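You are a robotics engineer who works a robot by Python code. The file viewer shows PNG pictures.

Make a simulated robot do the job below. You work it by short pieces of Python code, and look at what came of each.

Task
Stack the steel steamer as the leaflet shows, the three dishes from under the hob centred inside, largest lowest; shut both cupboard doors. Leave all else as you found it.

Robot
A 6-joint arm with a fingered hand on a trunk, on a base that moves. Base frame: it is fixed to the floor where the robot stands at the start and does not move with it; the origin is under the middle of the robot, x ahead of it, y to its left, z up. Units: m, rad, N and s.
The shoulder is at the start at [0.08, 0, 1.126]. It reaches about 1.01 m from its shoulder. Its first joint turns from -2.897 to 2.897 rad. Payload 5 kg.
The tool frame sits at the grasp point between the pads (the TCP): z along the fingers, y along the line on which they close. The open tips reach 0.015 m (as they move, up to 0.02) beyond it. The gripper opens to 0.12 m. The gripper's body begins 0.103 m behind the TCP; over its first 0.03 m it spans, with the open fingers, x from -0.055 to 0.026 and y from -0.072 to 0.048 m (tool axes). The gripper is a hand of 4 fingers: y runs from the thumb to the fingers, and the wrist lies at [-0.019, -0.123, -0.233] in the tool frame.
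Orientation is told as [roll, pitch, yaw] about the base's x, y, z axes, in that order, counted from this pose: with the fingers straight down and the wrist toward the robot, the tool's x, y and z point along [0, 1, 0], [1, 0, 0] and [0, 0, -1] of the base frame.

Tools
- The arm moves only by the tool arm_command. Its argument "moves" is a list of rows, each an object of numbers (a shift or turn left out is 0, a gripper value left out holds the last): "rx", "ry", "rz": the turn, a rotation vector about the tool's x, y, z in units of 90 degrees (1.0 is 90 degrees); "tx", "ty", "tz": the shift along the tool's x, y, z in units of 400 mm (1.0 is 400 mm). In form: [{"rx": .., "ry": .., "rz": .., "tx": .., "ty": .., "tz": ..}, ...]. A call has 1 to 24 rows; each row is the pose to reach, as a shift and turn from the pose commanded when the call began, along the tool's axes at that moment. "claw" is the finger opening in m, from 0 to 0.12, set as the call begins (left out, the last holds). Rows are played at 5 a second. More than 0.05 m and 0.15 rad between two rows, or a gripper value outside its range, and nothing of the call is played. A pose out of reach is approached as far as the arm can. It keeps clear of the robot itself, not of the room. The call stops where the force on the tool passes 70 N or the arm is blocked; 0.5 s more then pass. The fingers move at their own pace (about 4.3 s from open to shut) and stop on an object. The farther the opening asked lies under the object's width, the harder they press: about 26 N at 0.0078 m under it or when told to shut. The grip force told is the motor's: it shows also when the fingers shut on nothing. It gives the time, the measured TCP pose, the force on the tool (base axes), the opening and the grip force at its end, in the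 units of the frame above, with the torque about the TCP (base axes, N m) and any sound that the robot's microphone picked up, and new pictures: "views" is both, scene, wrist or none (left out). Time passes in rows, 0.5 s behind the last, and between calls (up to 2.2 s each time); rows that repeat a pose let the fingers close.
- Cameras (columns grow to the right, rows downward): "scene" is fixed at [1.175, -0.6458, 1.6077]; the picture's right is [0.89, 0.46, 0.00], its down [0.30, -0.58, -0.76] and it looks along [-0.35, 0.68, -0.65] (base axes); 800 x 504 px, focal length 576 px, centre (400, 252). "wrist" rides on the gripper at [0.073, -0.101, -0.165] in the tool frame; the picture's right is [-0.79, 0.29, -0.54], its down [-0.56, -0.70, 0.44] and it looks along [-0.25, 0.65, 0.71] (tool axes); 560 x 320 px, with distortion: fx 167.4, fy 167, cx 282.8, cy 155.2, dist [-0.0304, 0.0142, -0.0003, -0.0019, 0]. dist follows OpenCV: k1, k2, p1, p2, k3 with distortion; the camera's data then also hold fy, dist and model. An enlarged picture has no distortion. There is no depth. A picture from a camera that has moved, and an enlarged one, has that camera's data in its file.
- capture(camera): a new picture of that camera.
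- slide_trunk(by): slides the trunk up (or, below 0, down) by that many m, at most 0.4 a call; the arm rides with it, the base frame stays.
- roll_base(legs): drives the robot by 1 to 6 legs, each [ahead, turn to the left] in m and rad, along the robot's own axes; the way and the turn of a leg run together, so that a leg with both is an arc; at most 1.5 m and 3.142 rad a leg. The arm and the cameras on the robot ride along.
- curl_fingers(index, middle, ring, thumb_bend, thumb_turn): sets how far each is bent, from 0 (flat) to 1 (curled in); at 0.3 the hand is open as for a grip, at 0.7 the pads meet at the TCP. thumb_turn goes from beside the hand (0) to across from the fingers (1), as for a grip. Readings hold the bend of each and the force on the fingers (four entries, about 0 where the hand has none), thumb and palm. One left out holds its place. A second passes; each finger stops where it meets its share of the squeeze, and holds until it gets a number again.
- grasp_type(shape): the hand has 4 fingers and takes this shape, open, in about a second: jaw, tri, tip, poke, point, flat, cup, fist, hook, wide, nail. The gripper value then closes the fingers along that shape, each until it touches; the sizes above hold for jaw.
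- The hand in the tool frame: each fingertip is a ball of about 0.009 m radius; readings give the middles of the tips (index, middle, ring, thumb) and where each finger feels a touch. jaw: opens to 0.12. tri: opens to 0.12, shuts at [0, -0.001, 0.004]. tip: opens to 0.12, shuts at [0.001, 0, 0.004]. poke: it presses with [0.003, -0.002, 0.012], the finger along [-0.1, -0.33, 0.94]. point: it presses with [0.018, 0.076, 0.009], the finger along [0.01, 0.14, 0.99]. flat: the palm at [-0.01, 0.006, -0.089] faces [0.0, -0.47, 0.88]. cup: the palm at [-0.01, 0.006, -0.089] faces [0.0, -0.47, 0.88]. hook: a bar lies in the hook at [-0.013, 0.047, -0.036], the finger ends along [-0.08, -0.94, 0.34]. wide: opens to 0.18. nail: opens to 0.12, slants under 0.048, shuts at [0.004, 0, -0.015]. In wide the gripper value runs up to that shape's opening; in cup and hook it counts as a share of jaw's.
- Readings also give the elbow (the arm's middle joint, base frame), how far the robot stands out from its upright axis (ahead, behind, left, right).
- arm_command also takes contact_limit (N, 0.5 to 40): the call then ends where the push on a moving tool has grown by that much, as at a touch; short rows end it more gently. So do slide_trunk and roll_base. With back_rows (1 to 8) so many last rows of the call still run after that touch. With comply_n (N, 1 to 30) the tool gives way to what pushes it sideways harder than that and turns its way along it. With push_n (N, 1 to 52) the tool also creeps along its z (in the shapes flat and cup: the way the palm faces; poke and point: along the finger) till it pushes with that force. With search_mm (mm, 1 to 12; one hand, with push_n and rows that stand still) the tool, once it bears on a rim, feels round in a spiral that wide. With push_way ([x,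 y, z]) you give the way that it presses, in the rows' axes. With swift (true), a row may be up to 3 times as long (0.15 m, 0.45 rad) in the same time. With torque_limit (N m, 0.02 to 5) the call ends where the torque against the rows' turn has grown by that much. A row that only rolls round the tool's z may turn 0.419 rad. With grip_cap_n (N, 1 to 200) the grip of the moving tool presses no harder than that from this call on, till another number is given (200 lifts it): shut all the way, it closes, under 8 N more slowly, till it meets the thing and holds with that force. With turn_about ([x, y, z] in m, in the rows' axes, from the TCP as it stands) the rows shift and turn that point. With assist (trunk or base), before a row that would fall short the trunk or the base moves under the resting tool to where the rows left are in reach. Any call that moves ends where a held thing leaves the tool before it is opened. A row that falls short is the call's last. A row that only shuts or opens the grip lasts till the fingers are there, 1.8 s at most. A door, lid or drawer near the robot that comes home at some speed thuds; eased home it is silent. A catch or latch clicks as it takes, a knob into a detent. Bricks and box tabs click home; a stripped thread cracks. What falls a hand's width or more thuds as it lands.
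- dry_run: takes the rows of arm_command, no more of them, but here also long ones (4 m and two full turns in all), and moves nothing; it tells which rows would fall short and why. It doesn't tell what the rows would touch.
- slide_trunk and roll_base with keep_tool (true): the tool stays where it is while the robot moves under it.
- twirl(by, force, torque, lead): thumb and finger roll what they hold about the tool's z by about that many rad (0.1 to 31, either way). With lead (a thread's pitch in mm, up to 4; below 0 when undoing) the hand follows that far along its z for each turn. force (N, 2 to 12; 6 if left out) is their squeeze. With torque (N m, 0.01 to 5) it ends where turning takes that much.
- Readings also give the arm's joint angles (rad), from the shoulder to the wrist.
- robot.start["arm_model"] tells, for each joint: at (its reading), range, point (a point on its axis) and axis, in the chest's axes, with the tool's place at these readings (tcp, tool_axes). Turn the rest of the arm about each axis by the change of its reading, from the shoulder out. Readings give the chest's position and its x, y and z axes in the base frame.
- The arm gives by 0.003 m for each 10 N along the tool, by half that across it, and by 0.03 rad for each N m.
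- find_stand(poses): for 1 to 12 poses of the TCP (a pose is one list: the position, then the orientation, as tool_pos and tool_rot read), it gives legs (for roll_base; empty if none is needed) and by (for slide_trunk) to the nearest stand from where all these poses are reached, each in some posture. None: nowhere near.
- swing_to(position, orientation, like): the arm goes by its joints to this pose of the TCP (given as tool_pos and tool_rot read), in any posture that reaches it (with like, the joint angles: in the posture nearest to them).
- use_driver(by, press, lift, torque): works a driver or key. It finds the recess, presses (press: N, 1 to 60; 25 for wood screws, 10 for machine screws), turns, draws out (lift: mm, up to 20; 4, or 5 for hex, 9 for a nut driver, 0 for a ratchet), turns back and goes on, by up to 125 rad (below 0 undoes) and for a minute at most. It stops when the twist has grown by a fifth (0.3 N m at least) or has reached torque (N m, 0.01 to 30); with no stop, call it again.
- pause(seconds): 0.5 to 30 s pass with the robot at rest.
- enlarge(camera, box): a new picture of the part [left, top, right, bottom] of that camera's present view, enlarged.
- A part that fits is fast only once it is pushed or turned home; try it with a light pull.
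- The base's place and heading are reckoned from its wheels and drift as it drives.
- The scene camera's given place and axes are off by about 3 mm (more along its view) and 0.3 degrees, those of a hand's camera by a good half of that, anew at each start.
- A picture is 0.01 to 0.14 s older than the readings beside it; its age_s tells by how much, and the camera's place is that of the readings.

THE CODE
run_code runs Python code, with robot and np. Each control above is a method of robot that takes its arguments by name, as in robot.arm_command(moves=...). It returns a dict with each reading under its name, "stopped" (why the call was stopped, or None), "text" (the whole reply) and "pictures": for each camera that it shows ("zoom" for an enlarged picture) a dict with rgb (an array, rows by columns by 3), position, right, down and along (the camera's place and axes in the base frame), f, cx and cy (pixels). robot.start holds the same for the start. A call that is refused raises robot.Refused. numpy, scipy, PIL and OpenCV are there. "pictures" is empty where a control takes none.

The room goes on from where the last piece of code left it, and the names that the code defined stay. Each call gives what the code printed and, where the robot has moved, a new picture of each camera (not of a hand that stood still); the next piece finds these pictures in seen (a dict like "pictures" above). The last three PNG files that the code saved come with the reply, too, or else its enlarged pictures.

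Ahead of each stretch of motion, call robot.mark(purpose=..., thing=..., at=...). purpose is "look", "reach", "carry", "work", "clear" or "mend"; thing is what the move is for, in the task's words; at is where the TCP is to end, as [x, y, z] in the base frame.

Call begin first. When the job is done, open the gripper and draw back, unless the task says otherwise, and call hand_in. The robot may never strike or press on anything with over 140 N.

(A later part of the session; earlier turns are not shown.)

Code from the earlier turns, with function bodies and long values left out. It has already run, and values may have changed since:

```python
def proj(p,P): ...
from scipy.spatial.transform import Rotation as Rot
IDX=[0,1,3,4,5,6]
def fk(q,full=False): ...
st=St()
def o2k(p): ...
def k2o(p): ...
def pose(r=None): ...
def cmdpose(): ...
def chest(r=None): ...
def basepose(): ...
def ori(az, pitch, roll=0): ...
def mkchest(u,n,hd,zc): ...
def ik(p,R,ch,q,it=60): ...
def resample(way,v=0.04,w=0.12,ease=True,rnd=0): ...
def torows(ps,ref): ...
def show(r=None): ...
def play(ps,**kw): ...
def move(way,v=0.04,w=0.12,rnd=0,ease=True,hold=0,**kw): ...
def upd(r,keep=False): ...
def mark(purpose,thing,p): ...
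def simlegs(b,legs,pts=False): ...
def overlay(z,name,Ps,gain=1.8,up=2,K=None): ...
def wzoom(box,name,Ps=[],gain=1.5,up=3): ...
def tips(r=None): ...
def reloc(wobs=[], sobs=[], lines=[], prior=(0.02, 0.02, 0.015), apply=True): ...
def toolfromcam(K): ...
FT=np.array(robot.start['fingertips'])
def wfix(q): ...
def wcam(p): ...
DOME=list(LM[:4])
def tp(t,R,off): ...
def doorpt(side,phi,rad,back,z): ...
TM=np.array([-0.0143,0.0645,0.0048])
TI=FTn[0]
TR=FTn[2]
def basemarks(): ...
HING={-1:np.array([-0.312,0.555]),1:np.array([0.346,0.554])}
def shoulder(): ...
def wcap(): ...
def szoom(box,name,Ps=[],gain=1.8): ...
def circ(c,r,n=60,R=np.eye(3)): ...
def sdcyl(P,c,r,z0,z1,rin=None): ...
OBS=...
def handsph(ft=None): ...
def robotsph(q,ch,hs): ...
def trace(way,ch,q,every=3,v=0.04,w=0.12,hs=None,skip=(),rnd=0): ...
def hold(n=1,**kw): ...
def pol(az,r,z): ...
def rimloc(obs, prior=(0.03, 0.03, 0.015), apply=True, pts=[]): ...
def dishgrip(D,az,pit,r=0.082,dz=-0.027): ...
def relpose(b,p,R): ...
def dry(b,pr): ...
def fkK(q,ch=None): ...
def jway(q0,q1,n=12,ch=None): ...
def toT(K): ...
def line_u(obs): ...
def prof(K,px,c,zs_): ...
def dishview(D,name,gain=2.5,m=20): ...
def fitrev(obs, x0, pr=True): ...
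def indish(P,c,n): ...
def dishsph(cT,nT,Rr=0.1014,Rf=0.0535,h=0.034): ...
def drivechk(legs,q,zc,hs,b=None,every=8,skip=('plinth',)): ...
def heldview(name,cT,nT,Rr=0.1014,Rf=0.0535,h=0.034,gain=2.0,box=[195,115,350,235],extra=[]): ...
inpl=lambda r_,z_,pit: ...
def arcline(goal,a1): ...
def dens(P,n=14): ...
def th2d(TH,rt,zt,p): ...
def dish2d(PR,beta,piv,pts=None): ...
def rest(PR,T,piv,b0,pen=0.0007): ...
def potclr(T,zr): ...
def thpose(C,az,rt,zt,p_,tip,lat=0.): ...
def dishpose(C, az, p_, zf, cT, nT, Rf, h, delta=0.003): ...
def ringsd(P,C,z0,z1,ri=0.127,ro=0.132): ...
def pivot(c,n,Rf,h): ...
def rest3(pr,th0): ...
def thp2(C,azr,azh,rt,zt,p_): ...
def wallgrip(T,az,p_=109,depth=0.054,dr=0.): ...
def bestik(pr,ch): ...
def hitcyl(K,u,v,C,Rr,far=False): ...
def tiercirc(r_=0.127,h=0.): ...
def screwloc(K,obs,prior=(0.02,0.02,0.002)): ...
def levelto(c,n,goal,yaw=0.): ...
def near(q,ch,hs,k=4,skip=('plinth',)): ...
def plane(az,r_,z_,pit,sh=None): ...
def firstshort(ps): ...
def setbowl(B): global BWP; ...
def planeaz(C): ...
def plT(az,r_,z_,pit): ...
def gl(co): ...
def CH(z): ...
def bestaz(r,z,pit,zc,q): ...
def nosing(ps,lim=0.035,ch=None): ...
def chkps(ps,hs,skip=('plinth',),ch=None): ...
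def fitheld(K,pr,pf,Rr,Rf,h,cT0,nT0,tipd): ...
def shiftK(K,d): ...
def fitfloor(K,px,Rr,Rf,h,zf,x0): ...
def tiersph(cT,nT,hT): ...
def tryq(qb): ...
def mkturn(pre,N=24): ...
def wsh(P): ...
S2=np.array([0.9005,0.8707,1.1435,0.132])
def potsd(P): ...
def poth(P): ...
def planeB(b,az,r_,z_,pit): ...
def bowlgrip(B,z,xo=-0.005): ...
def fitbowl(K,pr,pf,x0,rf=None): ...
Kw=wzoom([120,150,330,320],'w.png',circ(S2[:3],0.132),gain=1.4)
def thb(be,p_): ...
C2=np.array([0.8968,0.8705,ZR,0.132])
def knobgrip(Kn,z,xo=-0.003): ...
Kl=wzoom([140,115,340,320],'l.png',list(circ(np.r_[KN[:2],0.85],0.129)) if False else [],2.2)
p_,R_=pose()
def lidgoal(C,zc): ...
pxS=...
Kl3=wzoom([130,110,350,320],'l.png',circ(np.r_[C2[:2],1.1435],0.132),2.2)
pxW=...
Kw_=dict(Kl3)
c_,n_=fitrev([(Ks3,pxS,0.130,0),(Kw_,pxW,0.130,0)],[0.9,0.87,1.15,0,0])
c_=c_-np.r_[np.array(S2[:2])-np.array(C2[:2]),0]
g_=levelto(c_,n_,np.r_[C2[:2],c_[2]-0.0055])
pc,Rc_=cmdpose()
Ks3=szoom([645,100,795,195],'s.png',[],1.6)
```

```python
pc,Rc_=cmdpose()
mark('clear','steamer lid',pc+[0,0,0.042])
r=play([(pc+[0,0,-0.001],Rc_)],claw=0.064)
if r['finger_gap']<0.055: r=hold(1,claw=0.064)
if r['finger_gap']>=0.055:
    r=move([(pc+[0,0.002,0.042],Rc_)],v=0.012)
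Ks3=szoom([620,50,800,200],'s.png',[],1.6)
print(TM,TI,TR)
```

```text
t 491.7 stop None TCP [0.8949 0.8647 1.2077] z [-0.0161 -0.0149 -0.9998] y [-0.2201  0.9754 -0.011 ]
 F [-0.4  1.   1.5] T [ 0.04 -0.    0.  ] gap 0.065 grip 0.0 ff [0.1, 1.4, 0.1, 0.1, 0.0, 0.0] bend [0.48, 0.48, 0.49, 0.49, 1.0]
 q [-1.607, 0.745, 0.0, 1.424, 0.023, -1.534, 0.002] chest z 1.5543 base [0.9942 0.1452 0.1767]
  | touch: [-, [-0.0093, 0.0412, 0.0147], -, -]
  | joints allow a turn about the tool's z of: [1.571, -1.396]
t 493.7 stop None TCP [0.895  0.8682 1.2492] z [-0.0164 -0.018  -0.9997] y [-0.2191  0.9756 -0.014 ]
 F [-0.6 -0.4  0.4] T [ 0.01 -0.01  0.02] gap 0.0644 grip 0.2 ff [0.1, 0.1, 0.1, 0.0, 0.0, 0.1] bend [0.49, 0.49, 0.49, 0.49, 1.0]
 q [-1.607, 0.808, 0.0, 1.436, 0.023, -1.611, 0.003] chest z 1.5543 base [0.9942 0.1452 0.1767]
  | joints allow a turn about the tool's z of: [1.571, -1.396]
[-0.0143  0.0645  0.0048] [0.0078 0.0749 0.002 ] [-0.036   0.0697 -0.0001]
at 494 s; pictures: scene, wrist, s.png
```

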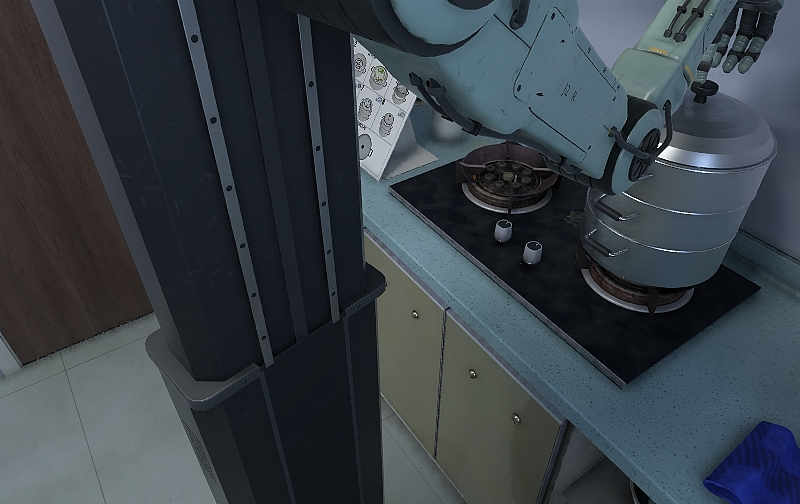

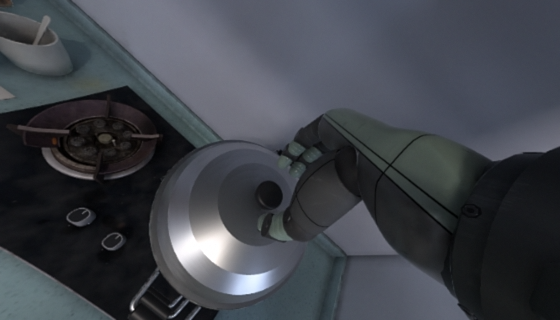

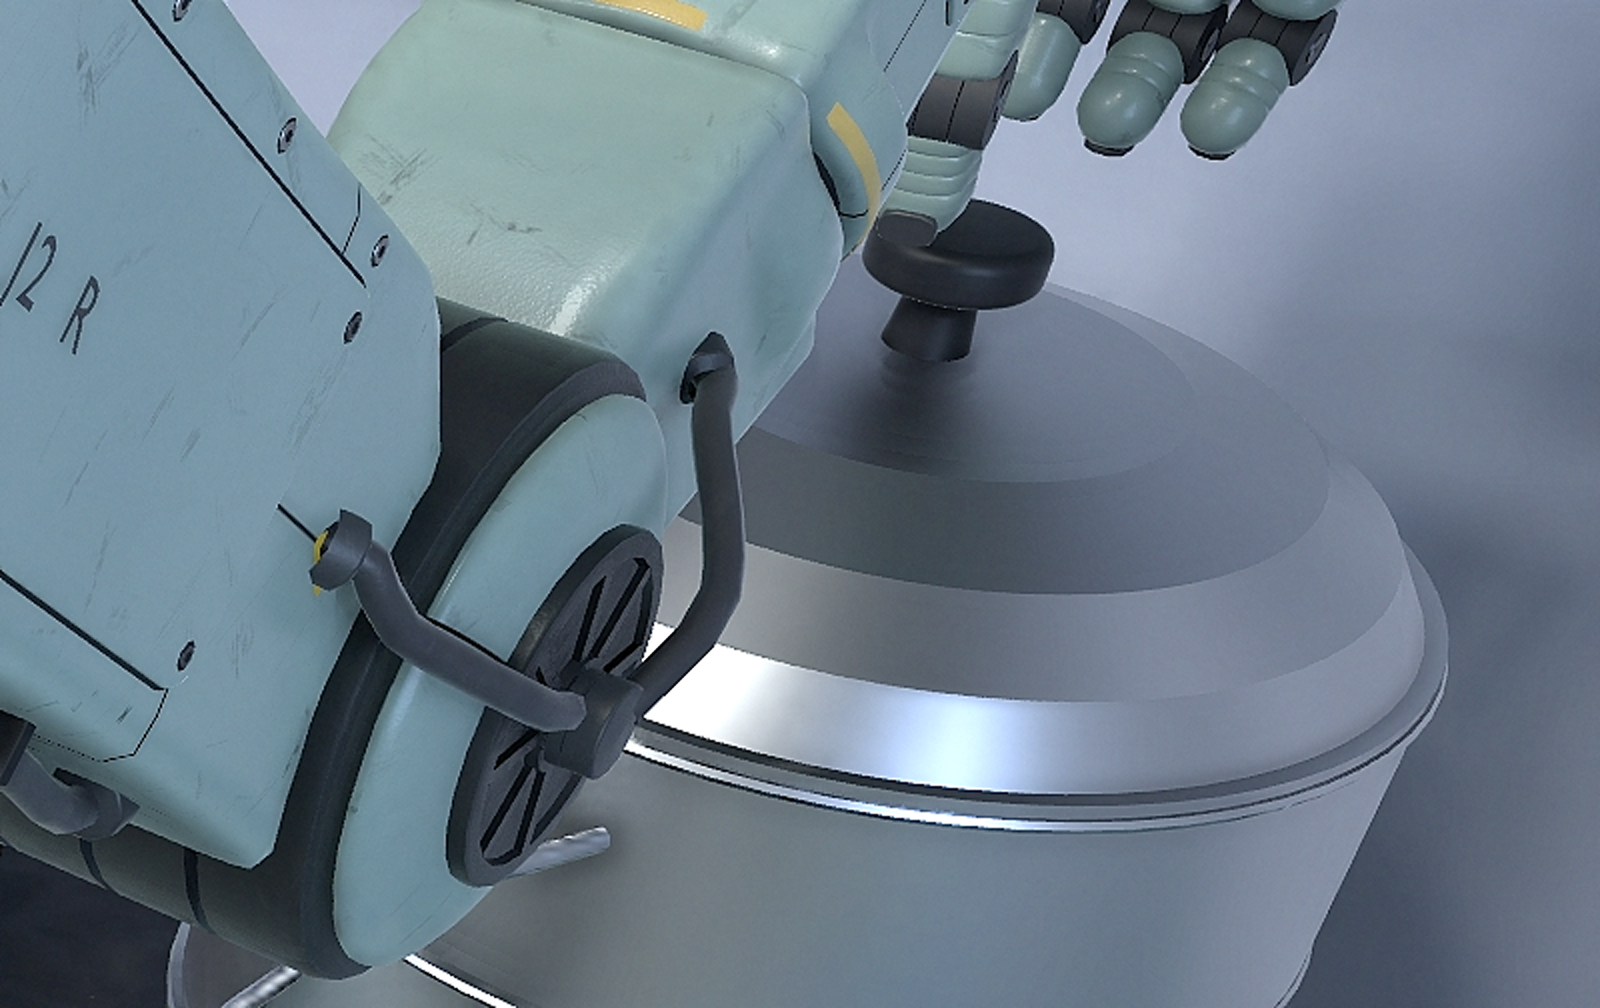

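```python
print(DOME)
OBS['lid']=lambda P:np.minimum(np.minimum(sdcyl(P,np.array(C2),0.125,1.1,1.175),sdcyl(P,np.array(C2),0.085,1.1,1.198)),sdcyl(P,np.array(C2),0.021,1.1,1.227))
hs12=handsph(FT)
def densf(hs):
    o=[]
    for a in (6,11,16):
        for k in range(4): o+=list(np.linspace(hs[a+k],hs[a+k+1],6))
    return np.array(o)
FD=densf(hs12)
def doorsd(P,side,phi):
    f_=np.radians(phi);d=np.array([-side*np.cos(f_),-np.sin(f_)]);b=np.array([-side*np.sin(f_),np.cos(f_)]);X=P[:,:2]-HING[side]
    D=np.c_[np.abs(X@d-0.164)-0.164,np.abs(X@b-0.007)-0.009,np.abs(P[:,2]-0.41)-0.3127]
    return np.linalg.norm(np.maximum(D,0),axis=1)+np.minimum(D.max(1),0)
def tipat(P,pit,sh,yaw=0):
    d=P[:2]-sh[:2];L=np.linalg.norm(d);az=np.degrees(np.arctan2(d[1],d[0])-np.arcsin((0.0194+FT[1][0])/L));return tp(P,ori(az+yaw,pit),FT[1])
def doorpose(side,phi,sh,pit,rad=0.28,z=0.702,gap=0.,yaw=0):
    lo,hi=-0.08,-0.005
    for _ in range(18):
        o=(lo+hi)/2;p,R=tipat(doorpt(side,phi,rad,o,z),pit,sh,yaw);m=(doorsd(FD[:,:3]@R.T+p,side,phi)-FD[:,3]).min()
        if m>gap: lo=o
        else: hi=o
    return p,R
def doorrep(side,phis,pits,ch,q,sh,**kw):
    W=[]
    for phi,pit in zip(phis,pits):
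        p,R=doorpose(side,phi,sh,pit,**kw);W.append((p,R));q,e=ik(p,R,ch,q,200);X=FD[:,:3]@R.T+p;i=(doorsd(X,side,phi)-FD[:,3]).argmin()
        oth=np.r_[hs12[:6],hs12[21:]];c=(doorsd(oth[:,:3]@R.T+p,side,phi)-oth[:,3]).min()
        print(phi,p.round(3),'q',q[IDX].round(2),'e',round(e,3),'finger',i//24,X[i].round(3),'rad',round(np.linalg.norm(X[i,:2]-HING[side]),3),'thumb',round(c,3),near(q,ch,hs12,2,('plinth','doorE' if side<0 else 'doorC'))[0])
    return W,q
b0=basepose();legD=[[-0.655,0.845]];bD=simlegs(b0,legD);print(bD,np.degrees(bD[2]))
chD=mkchest(bD[0],bD[1],np.degrees(bD[2]),0.98);shD=np.r_[bD[:2]+0.08*np.array([np.cos(bD[2]),np.sin(bD[2])]),0.98];print(shD,shoulder(),chest()[0])
q=np.array(st.r['joint angles'])
phis=[86,75,60,45,30,20,12,5];pits=[76,76,76,74,70,66,62,60]
WE,qE=doorrep(-1,phis,pits,chD,q,shD)
q2=qE.copy();q2[0]=0.6
WC,qC=doorrep(1,[89]+phis[1:],pits,chD,q2,shD)
```

```text
[array([0.451 , 0.5485, 0.6178]), array([0.5836, 0.549 , 0.6174]), array([0.7939, 0.5478, 0.6184]), array([0.9274, 0.5479, 0.6177])]
[ 0.4693 -0.2133  1.0217] 58.54055618941572
[ 0.511  -0.1451  0.98  ] [1.0717 0.1597 1.5543] [0.9929 0.1459 1.5543]
86 [-0.263  0.23   0.69 ] q [-1.65  0.97  1.02  0.   -1.1  -0.  ] e 0.0 finger 2 [-0.306  0.293  0.724] rad 0.262 thumb 0.055 [(0.109, 'wallL', 9), (0.14, 'handle', 6)]
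75 [-0.215  0.232  0.69 ] q [-1.62  0.85  1.27  0.   -1.23 -0.  ] e 0.0 finger 2 [-0.255  0.296  0.724] rad 0.265 thumb 0.054 [(0.159, 'wallL', 9), (0.175, 'handle', 6)]
60 [-0.15   0.248  0.69 ] q [-1.56  0.74  1.5   0.   -1.35  0.  ] e 0.0 finger 2 [-0.187  0.314  0.724] rad 0.271 thumb 0.053 [(0.215, 'top', 19), (0.221, 'handle', 8)]
45 [-0.093  0.281  0.687] q [-1.48  0.65  1.65  0.   -1.38  0.  ] e 0.0 finger 2 [-0.123  0.349  0.723] rad 0.28 thumb 0.058 [(0.181, 'top', 19), (0.238, 'fascia', 19)]
30 [-0.046  0.331  0.682] q [-1.39  0.59  1.71  0.   -1.3   0.  ] e 0.0 finger 2 [-0.068  0.4    0.723] rad 0.289 thumb 0.067 [(0.131, 'top', 19), (0.165, 'doorD', 19)]
20 [-0.024  0.374  0.678] q [-1.32  0.56  1.69  0.   -1.19 -0.  ] e 0.0 finger 2 [-0.042  0.445  0.706] rad 0.292 thumb 0.075 [(0.09, 'top', 19), (0.114, 'doorD', 19)]
12 [-0.012  0.413  0.673] q [-1.28  0.56  1.64  0.   -1.06 -0.  ] e 0.0 finger 2 [-0.026  0.483  0.706] rad 0.295 thumb 0.082 [(0.057, 'top', 19), (0.074, 'doorD', 20)]
5 [-0.006  0.449  0.671] q [-1.24  0.58  1.55  0.   -0.97 -0.  ] e 0.0 finger 2 [-0.016  0.518  0.705] rad 0.298 thumb 0.088 [(0.028, 'top', 18), (0.04, 'doorD', 19)]
89 [1.308 0.254 0.69 ] q [ 0.58  1.09  0.77  0.   -0.97 -0.  ] e 0.0 finger 0 [1.364 0.29  0.724] rad 0.261 thumb 0.057 [(0.24, 'top', 9), (0.25, 'right', 9)]
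75 [1.245 0.254 0.69 ] q [ 0.55  0.9   1.17  0.   -1.18 -0.  ] e 0.0 finger 0 [1.3   0.292 0.724] rad 0.265 thumb 0.054 [(0.238, 'top', 9), (0.251, 'right', 9)]
60 [1.179 0.27  0.69 ] q [ 0.49  0.78  1.42  0.   -1.31 -0.  ] e 0.0 finger 0 [1.232 0.31  0.724] rad 0.271 thumb 0.053 [(0.22, 'top', 9), (0.251, 'right', 9)]
45 [1.12  0.301 0.687] q [ 0.41  0.68  1.59  0.   -1.34 -0.  ] e 0.0 finger 0 [1.168 0.345 0.724] rad 0.28 thumb 0.058 [(0.185, 'top', 9), (0.232, 'mid', 9)]
30 [1.071 0.35  0.682] q [ 0.32  0.62  1.65  0.   -1.27 -0.  ] e 0.0 finger 0 [1.113 0.396 0.724] rad 0.289 thumb 0.066 [(0.135, 'top', 9), (0.161, 'mid', 9)]
20 [1.047 0.392 0.678] q [ 0.26  0.59  1.64  0.   -1.16 -0.  ] e 0.0 finger 0 [1.088 0.441 0.701] rad 0.291 thumb 0.074 [(0.095, 'top', 9), (0.111, 'mid', 10)]
12 [1.035 0.43  0.673] q [ 0.22  0.58  1.58  0.   -1.03 -0.  ] e 0.0 finger 0 [1.072 0.479 0.701] rad 0.294 thumb 0.081 [(0.062, 'top', 9), (0.07, 'mid', 10)]
5 [1.028 0.464 0.671] q [ 0.18  0.61  1.5   0.   -0.95 -0.  ] e 0.0 finger 0 [1.063 0.514 0.701] rad 0.297 thumb 0.087 [(0.032, 'top', 8), (0.034, 'mid', 10)]
at 494 s; pictures: none, as the robot has not moved
```

```python
sh=shoulder();az_=np.radians(103.0)
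gR=tipat(np.r_[sh[:2]+0.79*np.array([np.cos(az_),np.sin(az_)]),1.312],77,sh)
psR=resample([cmdpose(),gR],0.02,0.05)
print(gR[0],chkps(psR,hs12),firstshort(psR))
qR=trace([cmdpose(),gR],chest(),np.array(st.r['joint angles']),1,v=0.02,w=0.05,hs=hs12,skip=('plinth',))
print(near(qR,chest(),hs12))
drivechk(legD,qR,chest()[0][2],hs12,every=4)
for zc in (1.4,1.25,1.1,1.0): print(zc,near(qR,mkchest(bD[0],bD[1],np.degrees(bD[2]),zc),hs12),fkK(qR,mkchest(bD[0],bD[1],np.degrees(bD[2]),zc))[0])
```

```text
[0.8953 0.8595 1.3007] ((0.033, 'hood', 'arm12', 6, 0.0), 0.0001) (None, 'ok')
0 [0.895 0.869 1.25 ] q [-1.61  0.81  1.43  0.02 -1.62  0.01] e 0.0 wr [0.94 0.76 1.48] (0.037, 'lid', 15)
1 [0.895 0.868 1.255] q [-1.61  0.8   1.46  0.02 -1.61  0.  ] e 0.0 wr [0.95 0.75 1.49] (0.042, 'lid', 10)
2 [0.895 0.866 1.264] q [-1.61  0.78  1.52  0.02 -1.6   0.  ] e 0.0 wr [0.95 0.74 1.49] (0.043, 'hood', 'arm12')
3 [0.895 0.865 1.273] q [-1.61  0.76  1.57  0.01 -1.59  0.  ] e 0.0 wr [0.95 0.73 1.49] (0.04, 'hood', 'arm12')
4 [0.895 0.863 1.282] q [-1.61  0.75  1.62  0.01 -1.58  0.  ] e 0.0 wr [0.95 0.72 1.5 ] (0.037, 'hood', 'arm12')
5 [0.895 0.861 1.291] q [-1.62  0.73  1.66  0.   -1.56  0.  ] e 0.0 wr [0.95 0.71 1.5 ] (0.035, 'hood', 'arm12')
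6 [0.895 0.86  1.298] q [-1.62  0.72  1.69  0.   -1.55  0.  ] e 0.0 wr [0.95 0.7  1.5 ] (0.034, 'hood', 'arm12')
7 [0.895 0.859 1.301] q [-1.62  0.71  1.71  0.   -1.54 -0.  ] e 0.0 wr [0.95 0.7  1.5 ] (0.033, 'hood', 'arm12')
  min clearance (0.033, 'hood', 'arm12', 7)
([(0.033, 'hood', 'a12'), (0.07, 'lid', 25), (0.139, 'pot', 25), (0.139, 'poth', 25)], 'base', 0.941)
[0.93  0.131 0.261] [0.77  0.833 1.301] [(0.036, 'hood'), (0.096, 'lid'), (0.131, 'pot')]
[0.868 0.111 0.346] [0.649 0.797 1.301] [(0.049, 'hood'), (0.163, 'lid'), (0.182, 'pot')]
[0.807 0.087 0.43 ] [0.531 0.752 1.301] [(0.073, 'hood'), (0.238, 'wshelf'), (0.261, 'poth')]
[0.749 0.057 0.515] [0.417 0.696 1.301] [(0.111, 'hood'), (0.158, 'wshelf'), (0.25, 'leaflet')]
[0.693 0.022 0.599] [0.309 0.631 1.301] [(0.157, 'hood'), (0.218, 'wshelf'), (0.254, 'leaflet')]
[ 0.641 -0.017  0.684] [0.206 0.558 1.301] [(0.212, 'hood'), (0.286, 'leaflet'), (0.293, 'wshelf')]
[ 0.592 -0.06   0.768] [0.111 0.475 1.301] [(0.286, 'hood'), (0.337, 'leaflet'), (0.377, 'wshelf')]
[ 0.547 -0.108  0.853] [0.022 0.385 1.301] [(0.376, 'hood'), (0.4, 'wallL'), (0.406, 'leaflet')]
[ 0.506 -0.159  0.937] [-0.059  0.288  1.301] [(0.316, 'wallL'), (0.354, 'handle'), (0.478, 'hood')]
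[ 0.469 -0.213  1.022] [-0.131  0.185  1.301] [(0.242, 'wallL'), (0.305, 'handle'), (0.584, 'leaflet')]
min (0.033, 'hood')
1.4 ([(0.202, 'handle', 10), (0.242, 'wallL', 9), (0.432, 'doorE', 10), (0.455, 'top', 20)], 'base', 0.787) [-0.131   0.1847  1.1466]
1.25 ([(0.177, 'handle', 9), (0.242, 'wallL', 9), (0.286, 'doorE', 10), (0.35, 'top', 20)], 'base', 0.637) [-0.131   0.1847  0.9966]
1.1 ([(0.147, 'doorE', 10), (0.178, 'handle', 9), (0.242, 'wallL', 9), (0.286, 'top', 20)], 'base', 0.487) [-0.131   0.1847  0.8466]
1.0 ([(0.077, 'doorE', 10), (0.205, 'handle', 8), (0.242, 'wallL', 9), (0.278, 'top', 19)], 'base', 0.387) [-0.131   0.1847  0.7466]
at 494 s; pictures: scene, wrist
```

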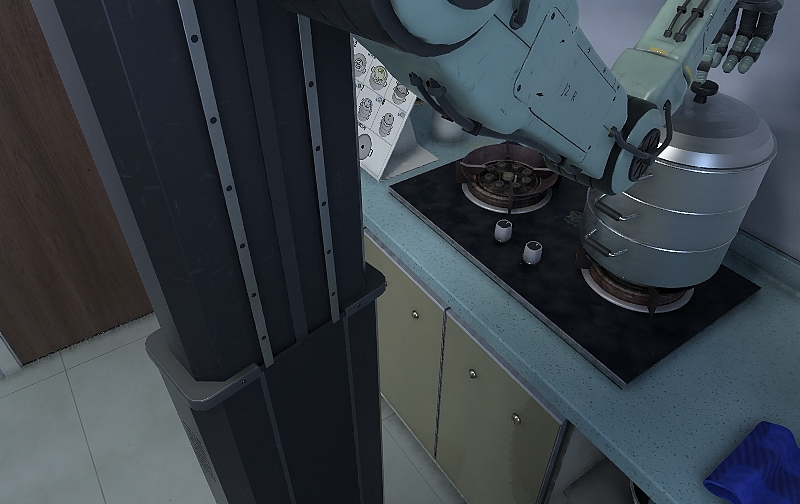

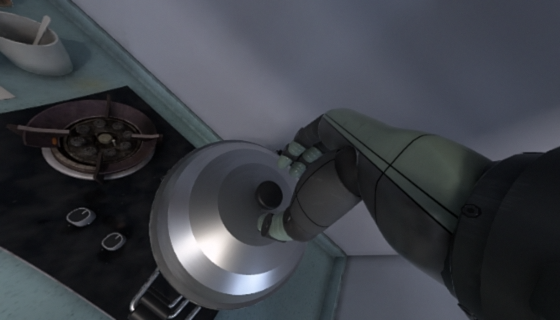

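```python
gR=tipat(np.r_[sh[:2]+0.78*np.array([np.cos(az_),np.sin(az_)]),1.304],77,sh)
mark('clear','steamer lid',gR[0])
r=move([gR],v=0.02,w=0.05,claw=0.12)
if not r['stopped']:
    mark('reach','left cupboard door',WE[0][0])
    r=upd(robot.roll_base(legs=legD))
    print(basepose(),r['fingertips'])
```

```text
t 495.6 stop None TCP [0.898  0.8474 1.2924] z [-0.0488  0.2207 -0.9741] y [-0.2144  0.9502  0.226 ]
 F [-0.3  0.1 -0.2] T [ 0.01 -0.   -0.01] gap 0.1208 grip 0.0 ff [0.0, 0.0, 0.0, 0.1, 0.1, 0.1] bend [0.3, 0.3, 0.3, 0.33, 0.97]
 q [-1.618, 0.675, 0.0, 1.747, 0.0, -1.548, -0.003] chest z 1.5543 base [0.9942 0.1452 0.1767]
  | joints allow a turn about the tool's z of: [1.571, -2.269]
t 499.9 stop None TCP [-0.1122  0.192   1.2938] z [-0.1963  0.1122 -0.9741] y [-0.8521  0.472   0.226 ]
 F [-0.1 -0.8  0.3] T [ 0.01 -0.04  0.01] gap 0.1208 grip 0.1 ff [0.0, 0.1, 0.1, 0.0, 0.1, 0.1] bend [0.3, 0.3, 0.3, 0.33, 0.97]
 q [-1.62, 0.675, 0.0, 1.747, 0.0, -1.55, -0.002] chest z 1.5549 base [ 0.4746 -0.2051  1.0097]
[ 0.4746 -0.2051  1.0097] [[0.0081, 0.0691, 0.004], [-0.0149, 0.0693, 0.0047], [-0.0358, 0.0689, -0.0003], [0.0004, -0.0702, 0.0017]]
at 500 s; pictures: scene, wrist
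```

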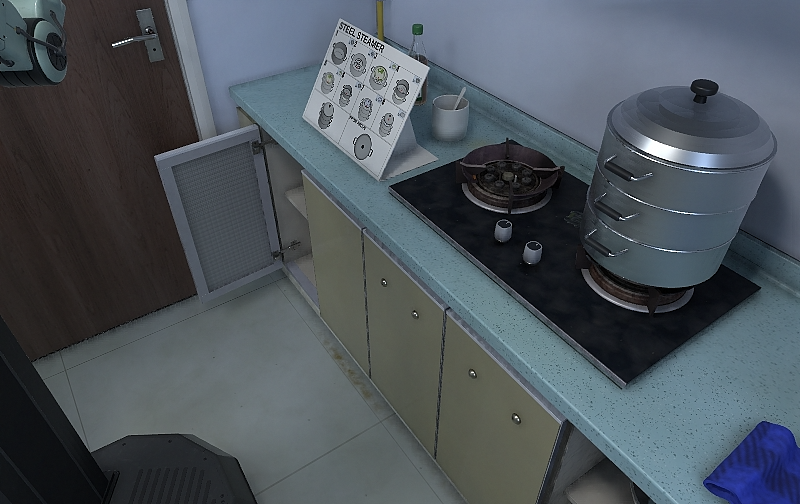

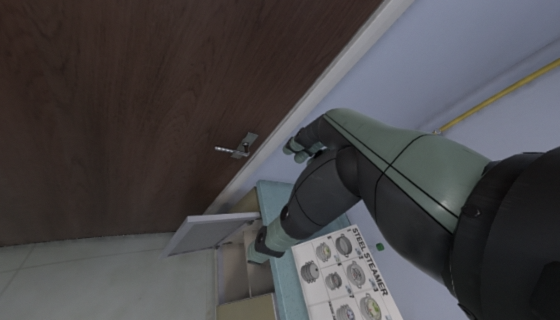

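```python
szoom([290,10,450,190],'lf.png',[],1.5)
szoom([520,65,800,325],'s.png',[],1.6)
r=upd(robot.slide_trunk(by=-0.4))
```

```text
t 505.1 stop None TCP [-0.1117  0.1917  0.8937] z [-0.1972  0.1104 -0.9741] y [-0.8521  0.472   0.226 ]
 F [-0.4  0.3 -0.2] T [-0.01 -0.01  0.01] gap 0.1208 grip 0.1 ff [0.1, 0.0, 0.0, 0.1, 0.0, 0.0] bend [0.3, 0.3, 0.3, 0.33, 0.97]
 q [-1.62, 0.677, 0.0, 1.747, 0.0, -1.55, -0.002] chest z 1.1562 base [ 0.4746 -0.2051  1.0097]
at 505 s; pictures: scene, wrist, lf.png, s.png
```

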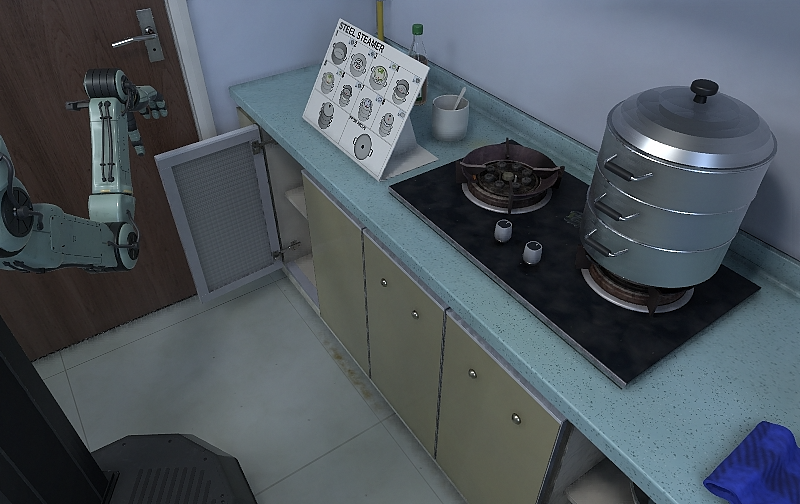

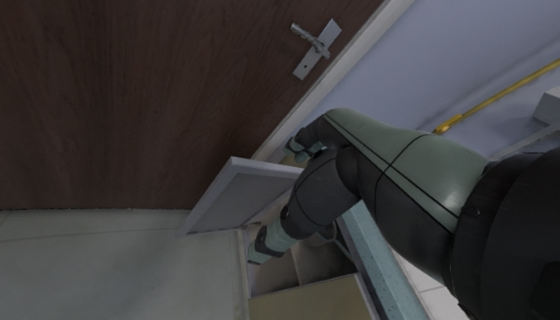

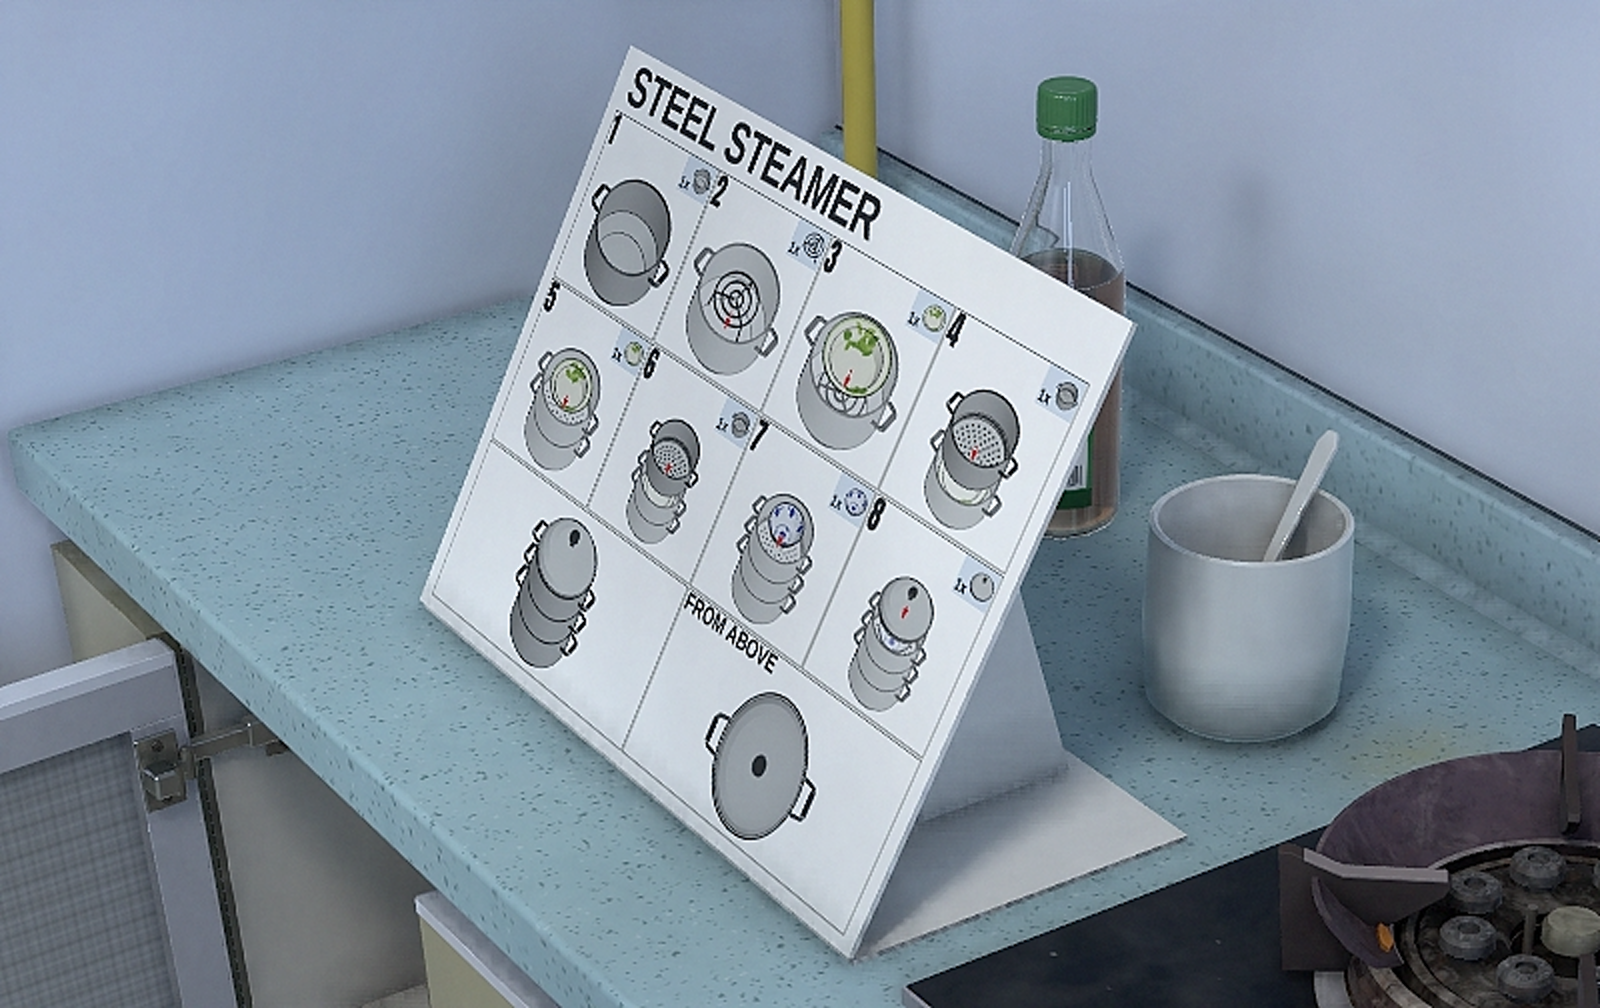

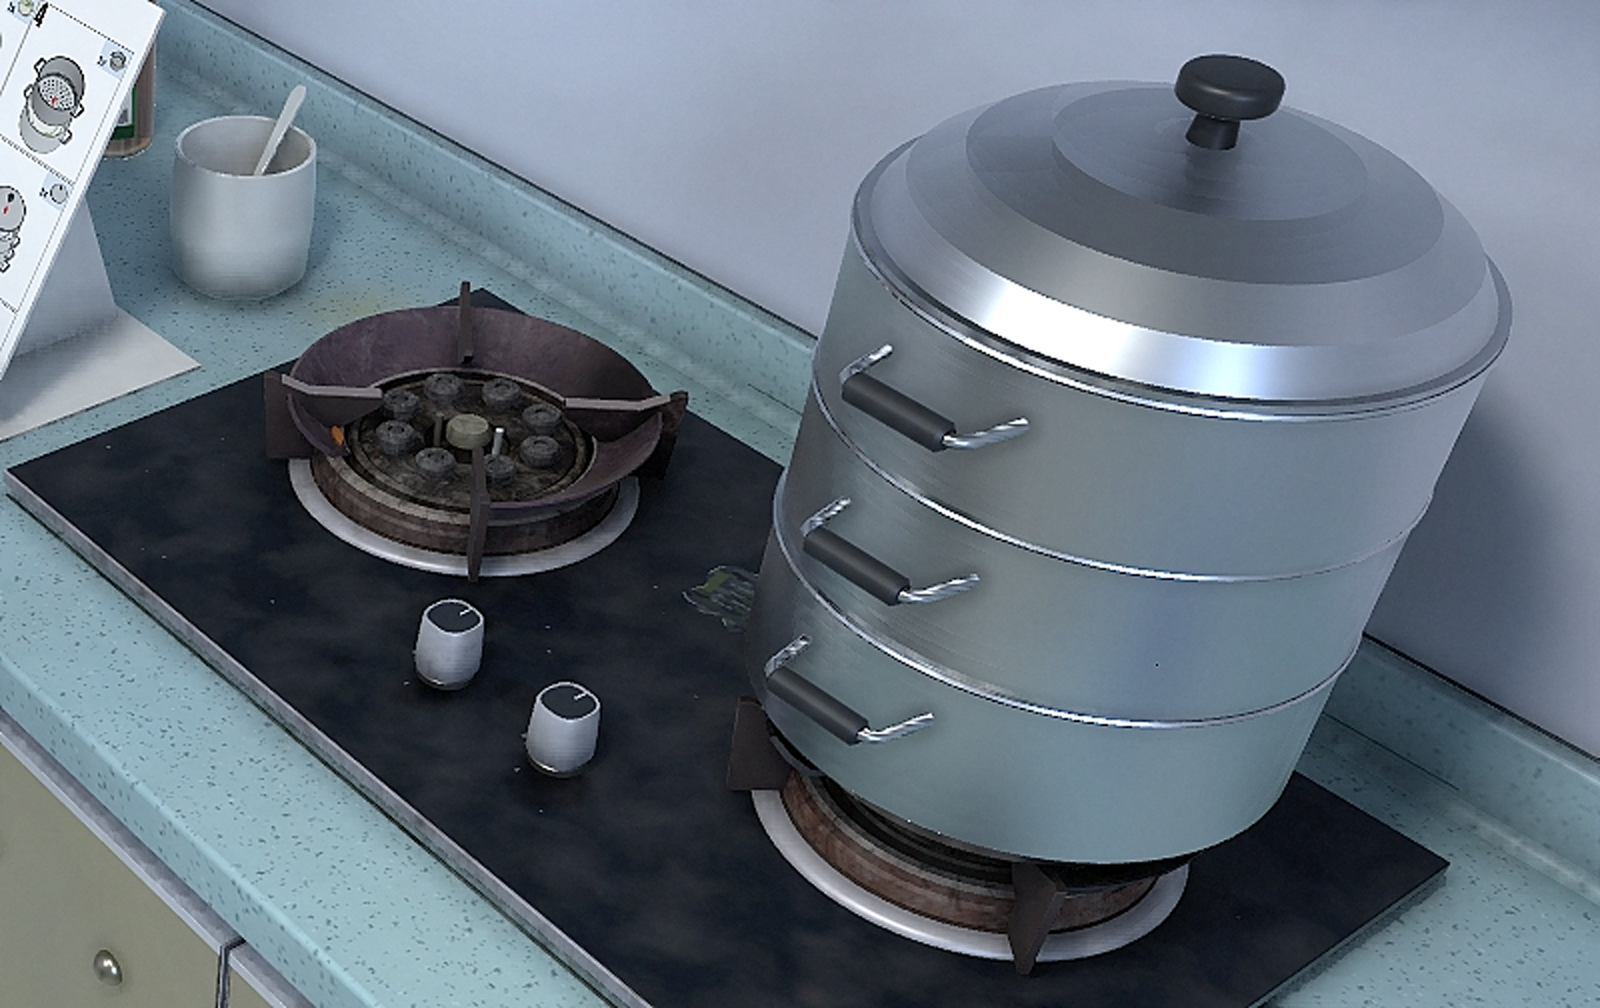

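```python
Kb=szoom([70,410,270,504],'b.png',list(basemarks()),2.5)
print((proj(Kb,basemarks())*2).round())
Pd=[doorpt(-1,86,0.328,0,0.7227),doorpt(-1,86,0.328,0.018,0.7227),doorpt(-1,86,0.0,0.0,0.7227)]
Kh=szoom([90,60,280,180],'h.png',list(tips())+Pd,2.0)
print((proj(Kh,np.array(list(tips())+Pd))*2).round())
Kw=wzoom([160,120,400,320],'w.png',Pd,2.0);print((proj(Kw,np.array(Pd))*3).round())
```

```text
[[ 418.  544.]
 [ 786.  516.]
 [1067.  658.]
 [1208.  952.]
 [1212. 1001.]
 [ 856. 1768.]
 [ 399. 2058.]
 [ 331. 2081.]
 [-131. 2088.]
 [-423. 1835.]]
[[ 455.  477.]
 [ 531.  475.]
 [ 595.  460.]
 [ 399.  783.]
 [ 539.  819.]
 [ 558.  840.]
 [1380.  539.]]
Traceback (most recent call last):
  File "code266", line 6, in <module>
    Kw=wzoom([160,120,400,320],'w.png',Pd,2.0);print((proj(Kw,np.array(Pd))*3).round())
  File "code16", line 19, in wzoom
    z=robot.enlarge(camera='wrist',box=box)['pictures']['zoom'];K=wcam(z)
                                                                  ~~~~^^^
  File "code23", line 17, in wcam
    return wfix(q)
  File "code23", line 11, in wfix
    p,R=toolfromcam(q);q=dict(q);q['position']=q['position']+R@WC[:3];M=R@Rot.from_rotvec(WC[3:]).as_matrix()@R.T
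                                                             ~^~~~~~~
ValueError: setting an array element with a sequence. The requested array has an inhomogeneous shape after 3 dimensions. The detected shape was (3, 2, 3) + inhomogeneous part.
at 505 s; pictures: b.png, h.png
```

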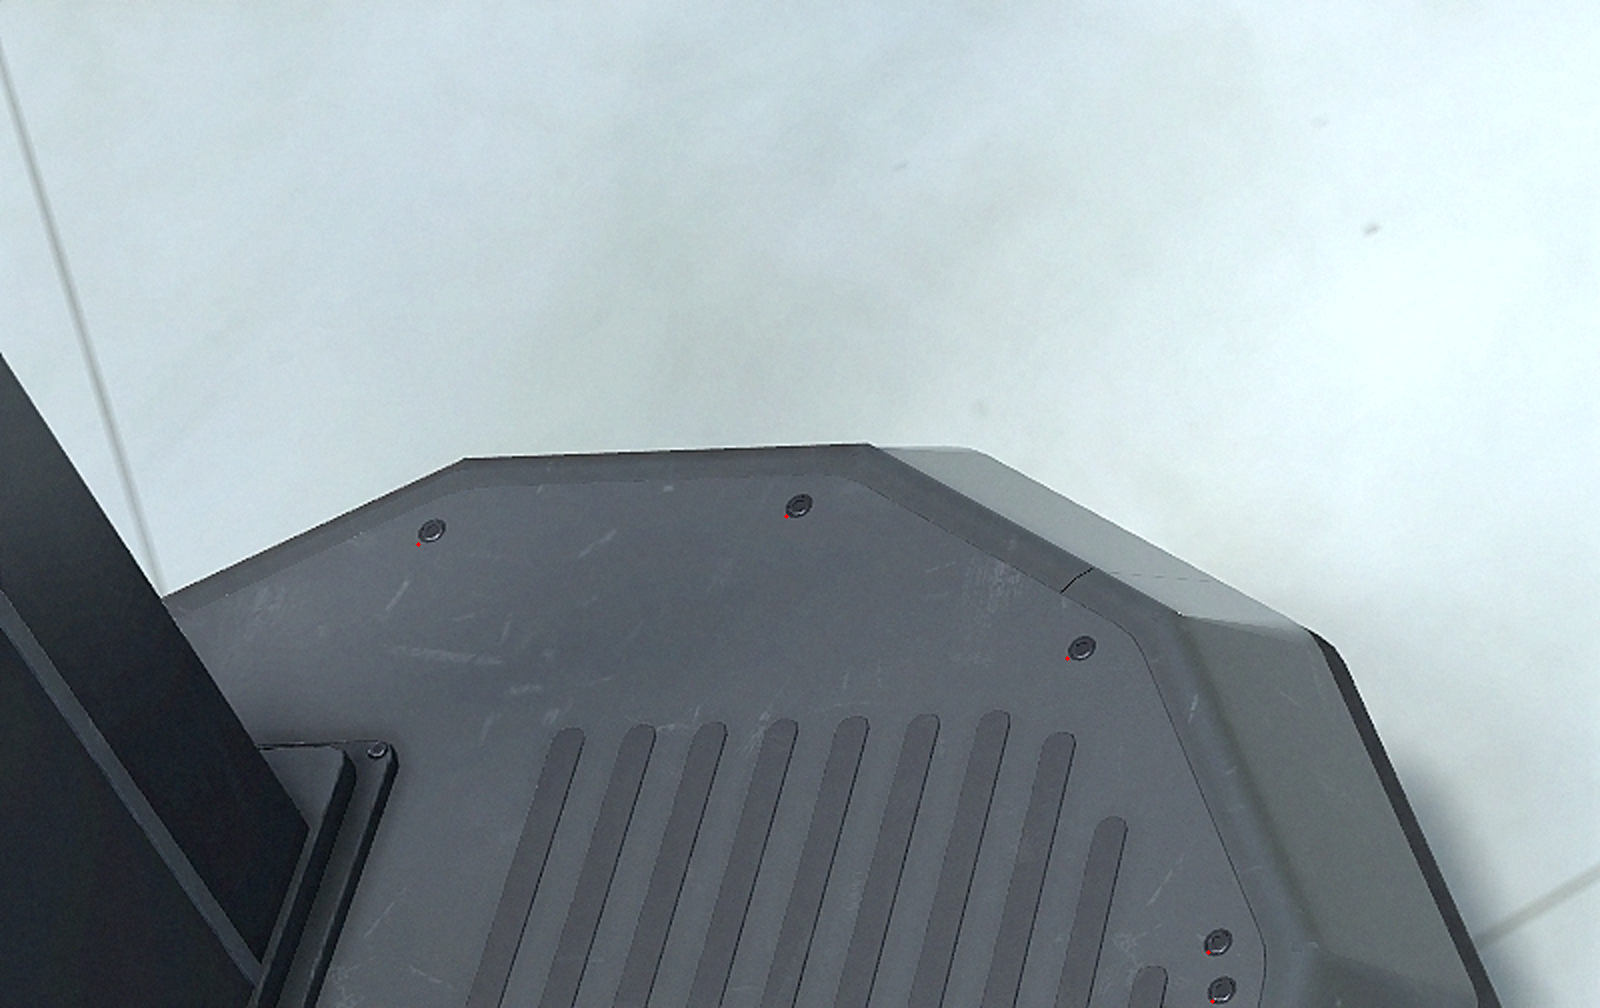

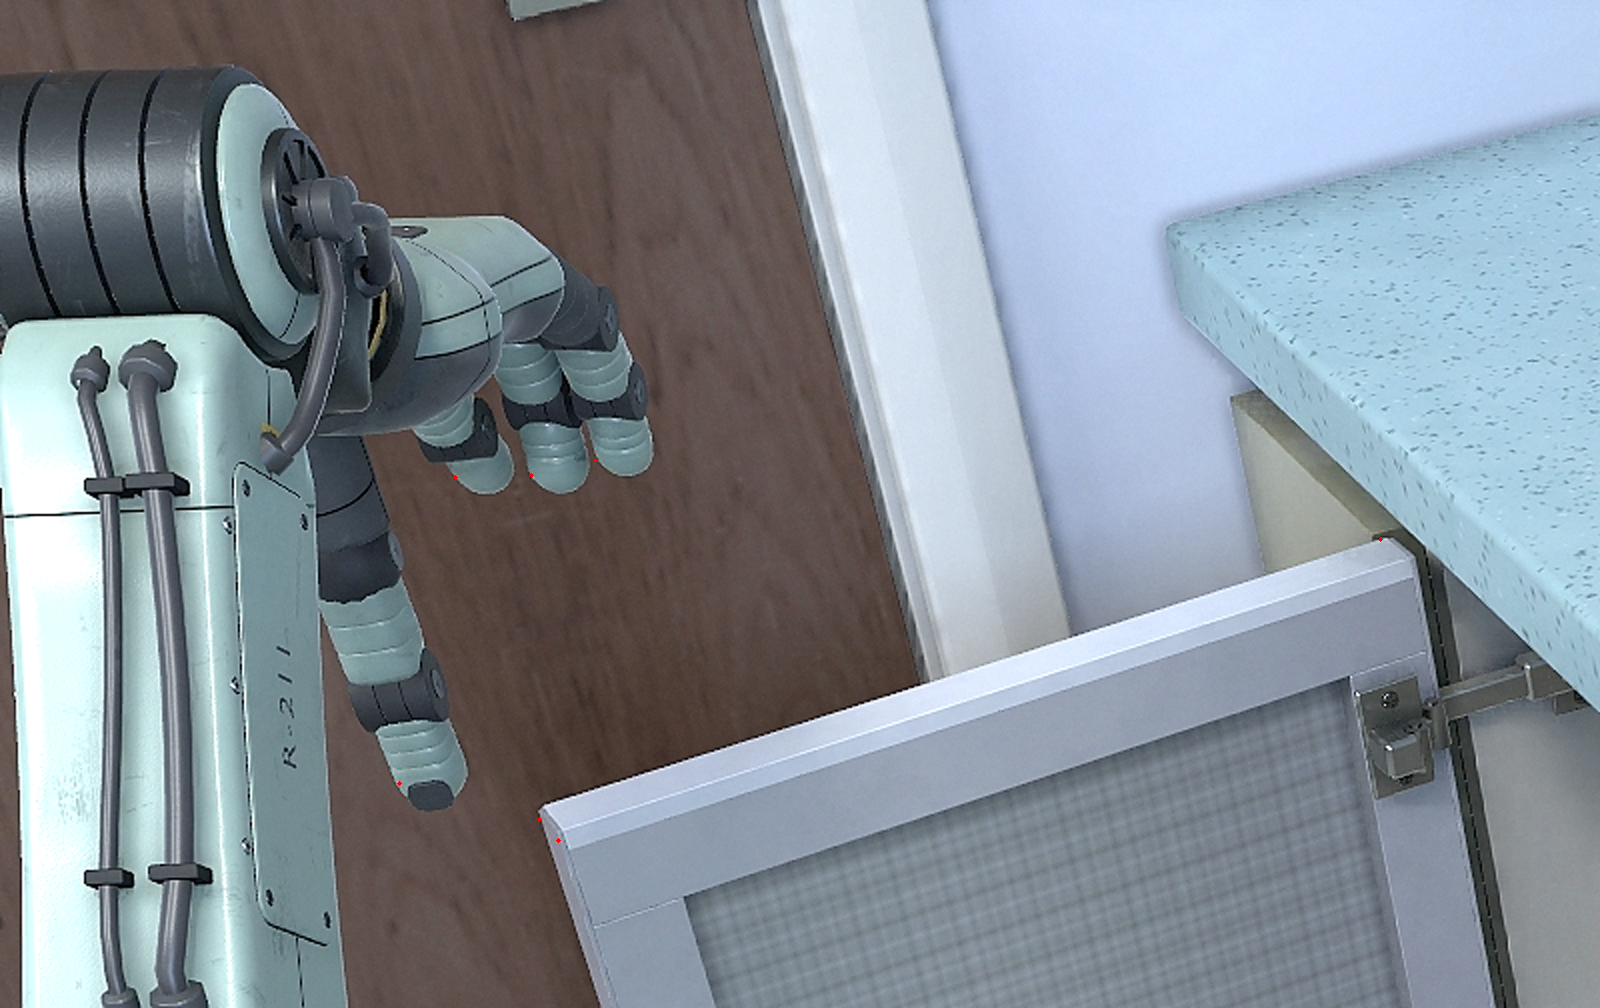

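```python
wayC_=WC;WC=np.zeros(6)
raw=wcam(robot.enlarge(camera='wrist',box=[140,115,340,320])['pictures']['zoom']);pn,Rn=pose()
A_=lambda K:np.c_[K['right'],K['down'],K['along']]
print(p_)
WC=np.r_[R_.T@(Kl['position']-p_)-Rn.T@(raw['position']-pn),Rot.from_matrix((R_.T@A_(Kl))@(Rn.T@A_(raw)).T).as_rotvec()];print(WC)
import types
def gl_(c): 
    s=set(c.co_names)
    for k in c.co_consts:
        if isinstance(k,types.CodeType): s|=gl_(k)
    return s
for fn in (fk,ik,pose,cmdpose,chest,basepose,shoulder,o2k,k2o,torows,play,move,show,wcam,wfix,toolfromcam,szoom,overlay,mark,tips,doorpt,reloc,robotsph):
    print(fn.__name__,[n for n in gl_(fn.__code__) if n in globals() and not callable(globals()[n]) and not isinstance(globals()[n],types.ModuleType)])
B=basemarks();T=tips()
sob=[(Kb,u/2,v/2,B[i]) for i,(u,v) in enumerate([(432,530),(799,505),(1082,647),(1218,941),(1222,989)])]+[(Kh,u/2,v/2,T[i]) for i,(u,v) in enumerate([(485,464),(559,463),(624,447),(433,771)])]
fx_=reloc([],sob,prior=(.05,.05,.05));print(basepose(),shoulder())
Kw=wzoom([160,120,400,320],'w.png',Pd,2.0)
```

```text
[1.2278 0.9479 0.9211]
[ 0.0003 -0.0011 -0.     -0.0045  0.002   0.0028]
fk ['IDX', 'R0', 'TCP0', 'JA', 'Q0', 'JP']
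ik ['QR', 'IDX', 'T', 'r_']
pose ['r', 'st']
cmdpose ['st']
chest ['r', 'T', 'st']
basepose ['r', 'st']
shoulder []
o2k ['st']
k2o ['T', 'st']
torows ['T']
play ['r', 'T', 'robot', 'st']
move []
show ['r', 'KNOWN', 'st']
wcam ['st']
wfix ['T', 'WC']
toolfromcam ['T', 'c_', 'WT']
szoom ['robot']
overlay []
mark ['robot']
tips ['r', 'T', 'st']
doorpt ['r_', 'HING']
reloc ['x', 'st', 'T', 'r_']
robotsph ['T', 'c_']
reloc [-0.0005  0.009  -0.0081] sd [0.0008 0.0007 0.0016] res [ 0.5  0.3 -0.5  0.4  0.5 -0.3 -0.2  0.4  0.2  0.1  0.2 -0.1 -0.   0.1
  0.  -0.2 -0.9  0.2 -0.  -0.9 -0.3 -0.2 -1.   0.  -0.5 -0.2  0.8 -0.
  0.2 -0.2]
[ 0.4709 -0.2009  1.0016] [ 0.5149 -0.1316  1.1562]
at 505 s; pictures: w.png
```

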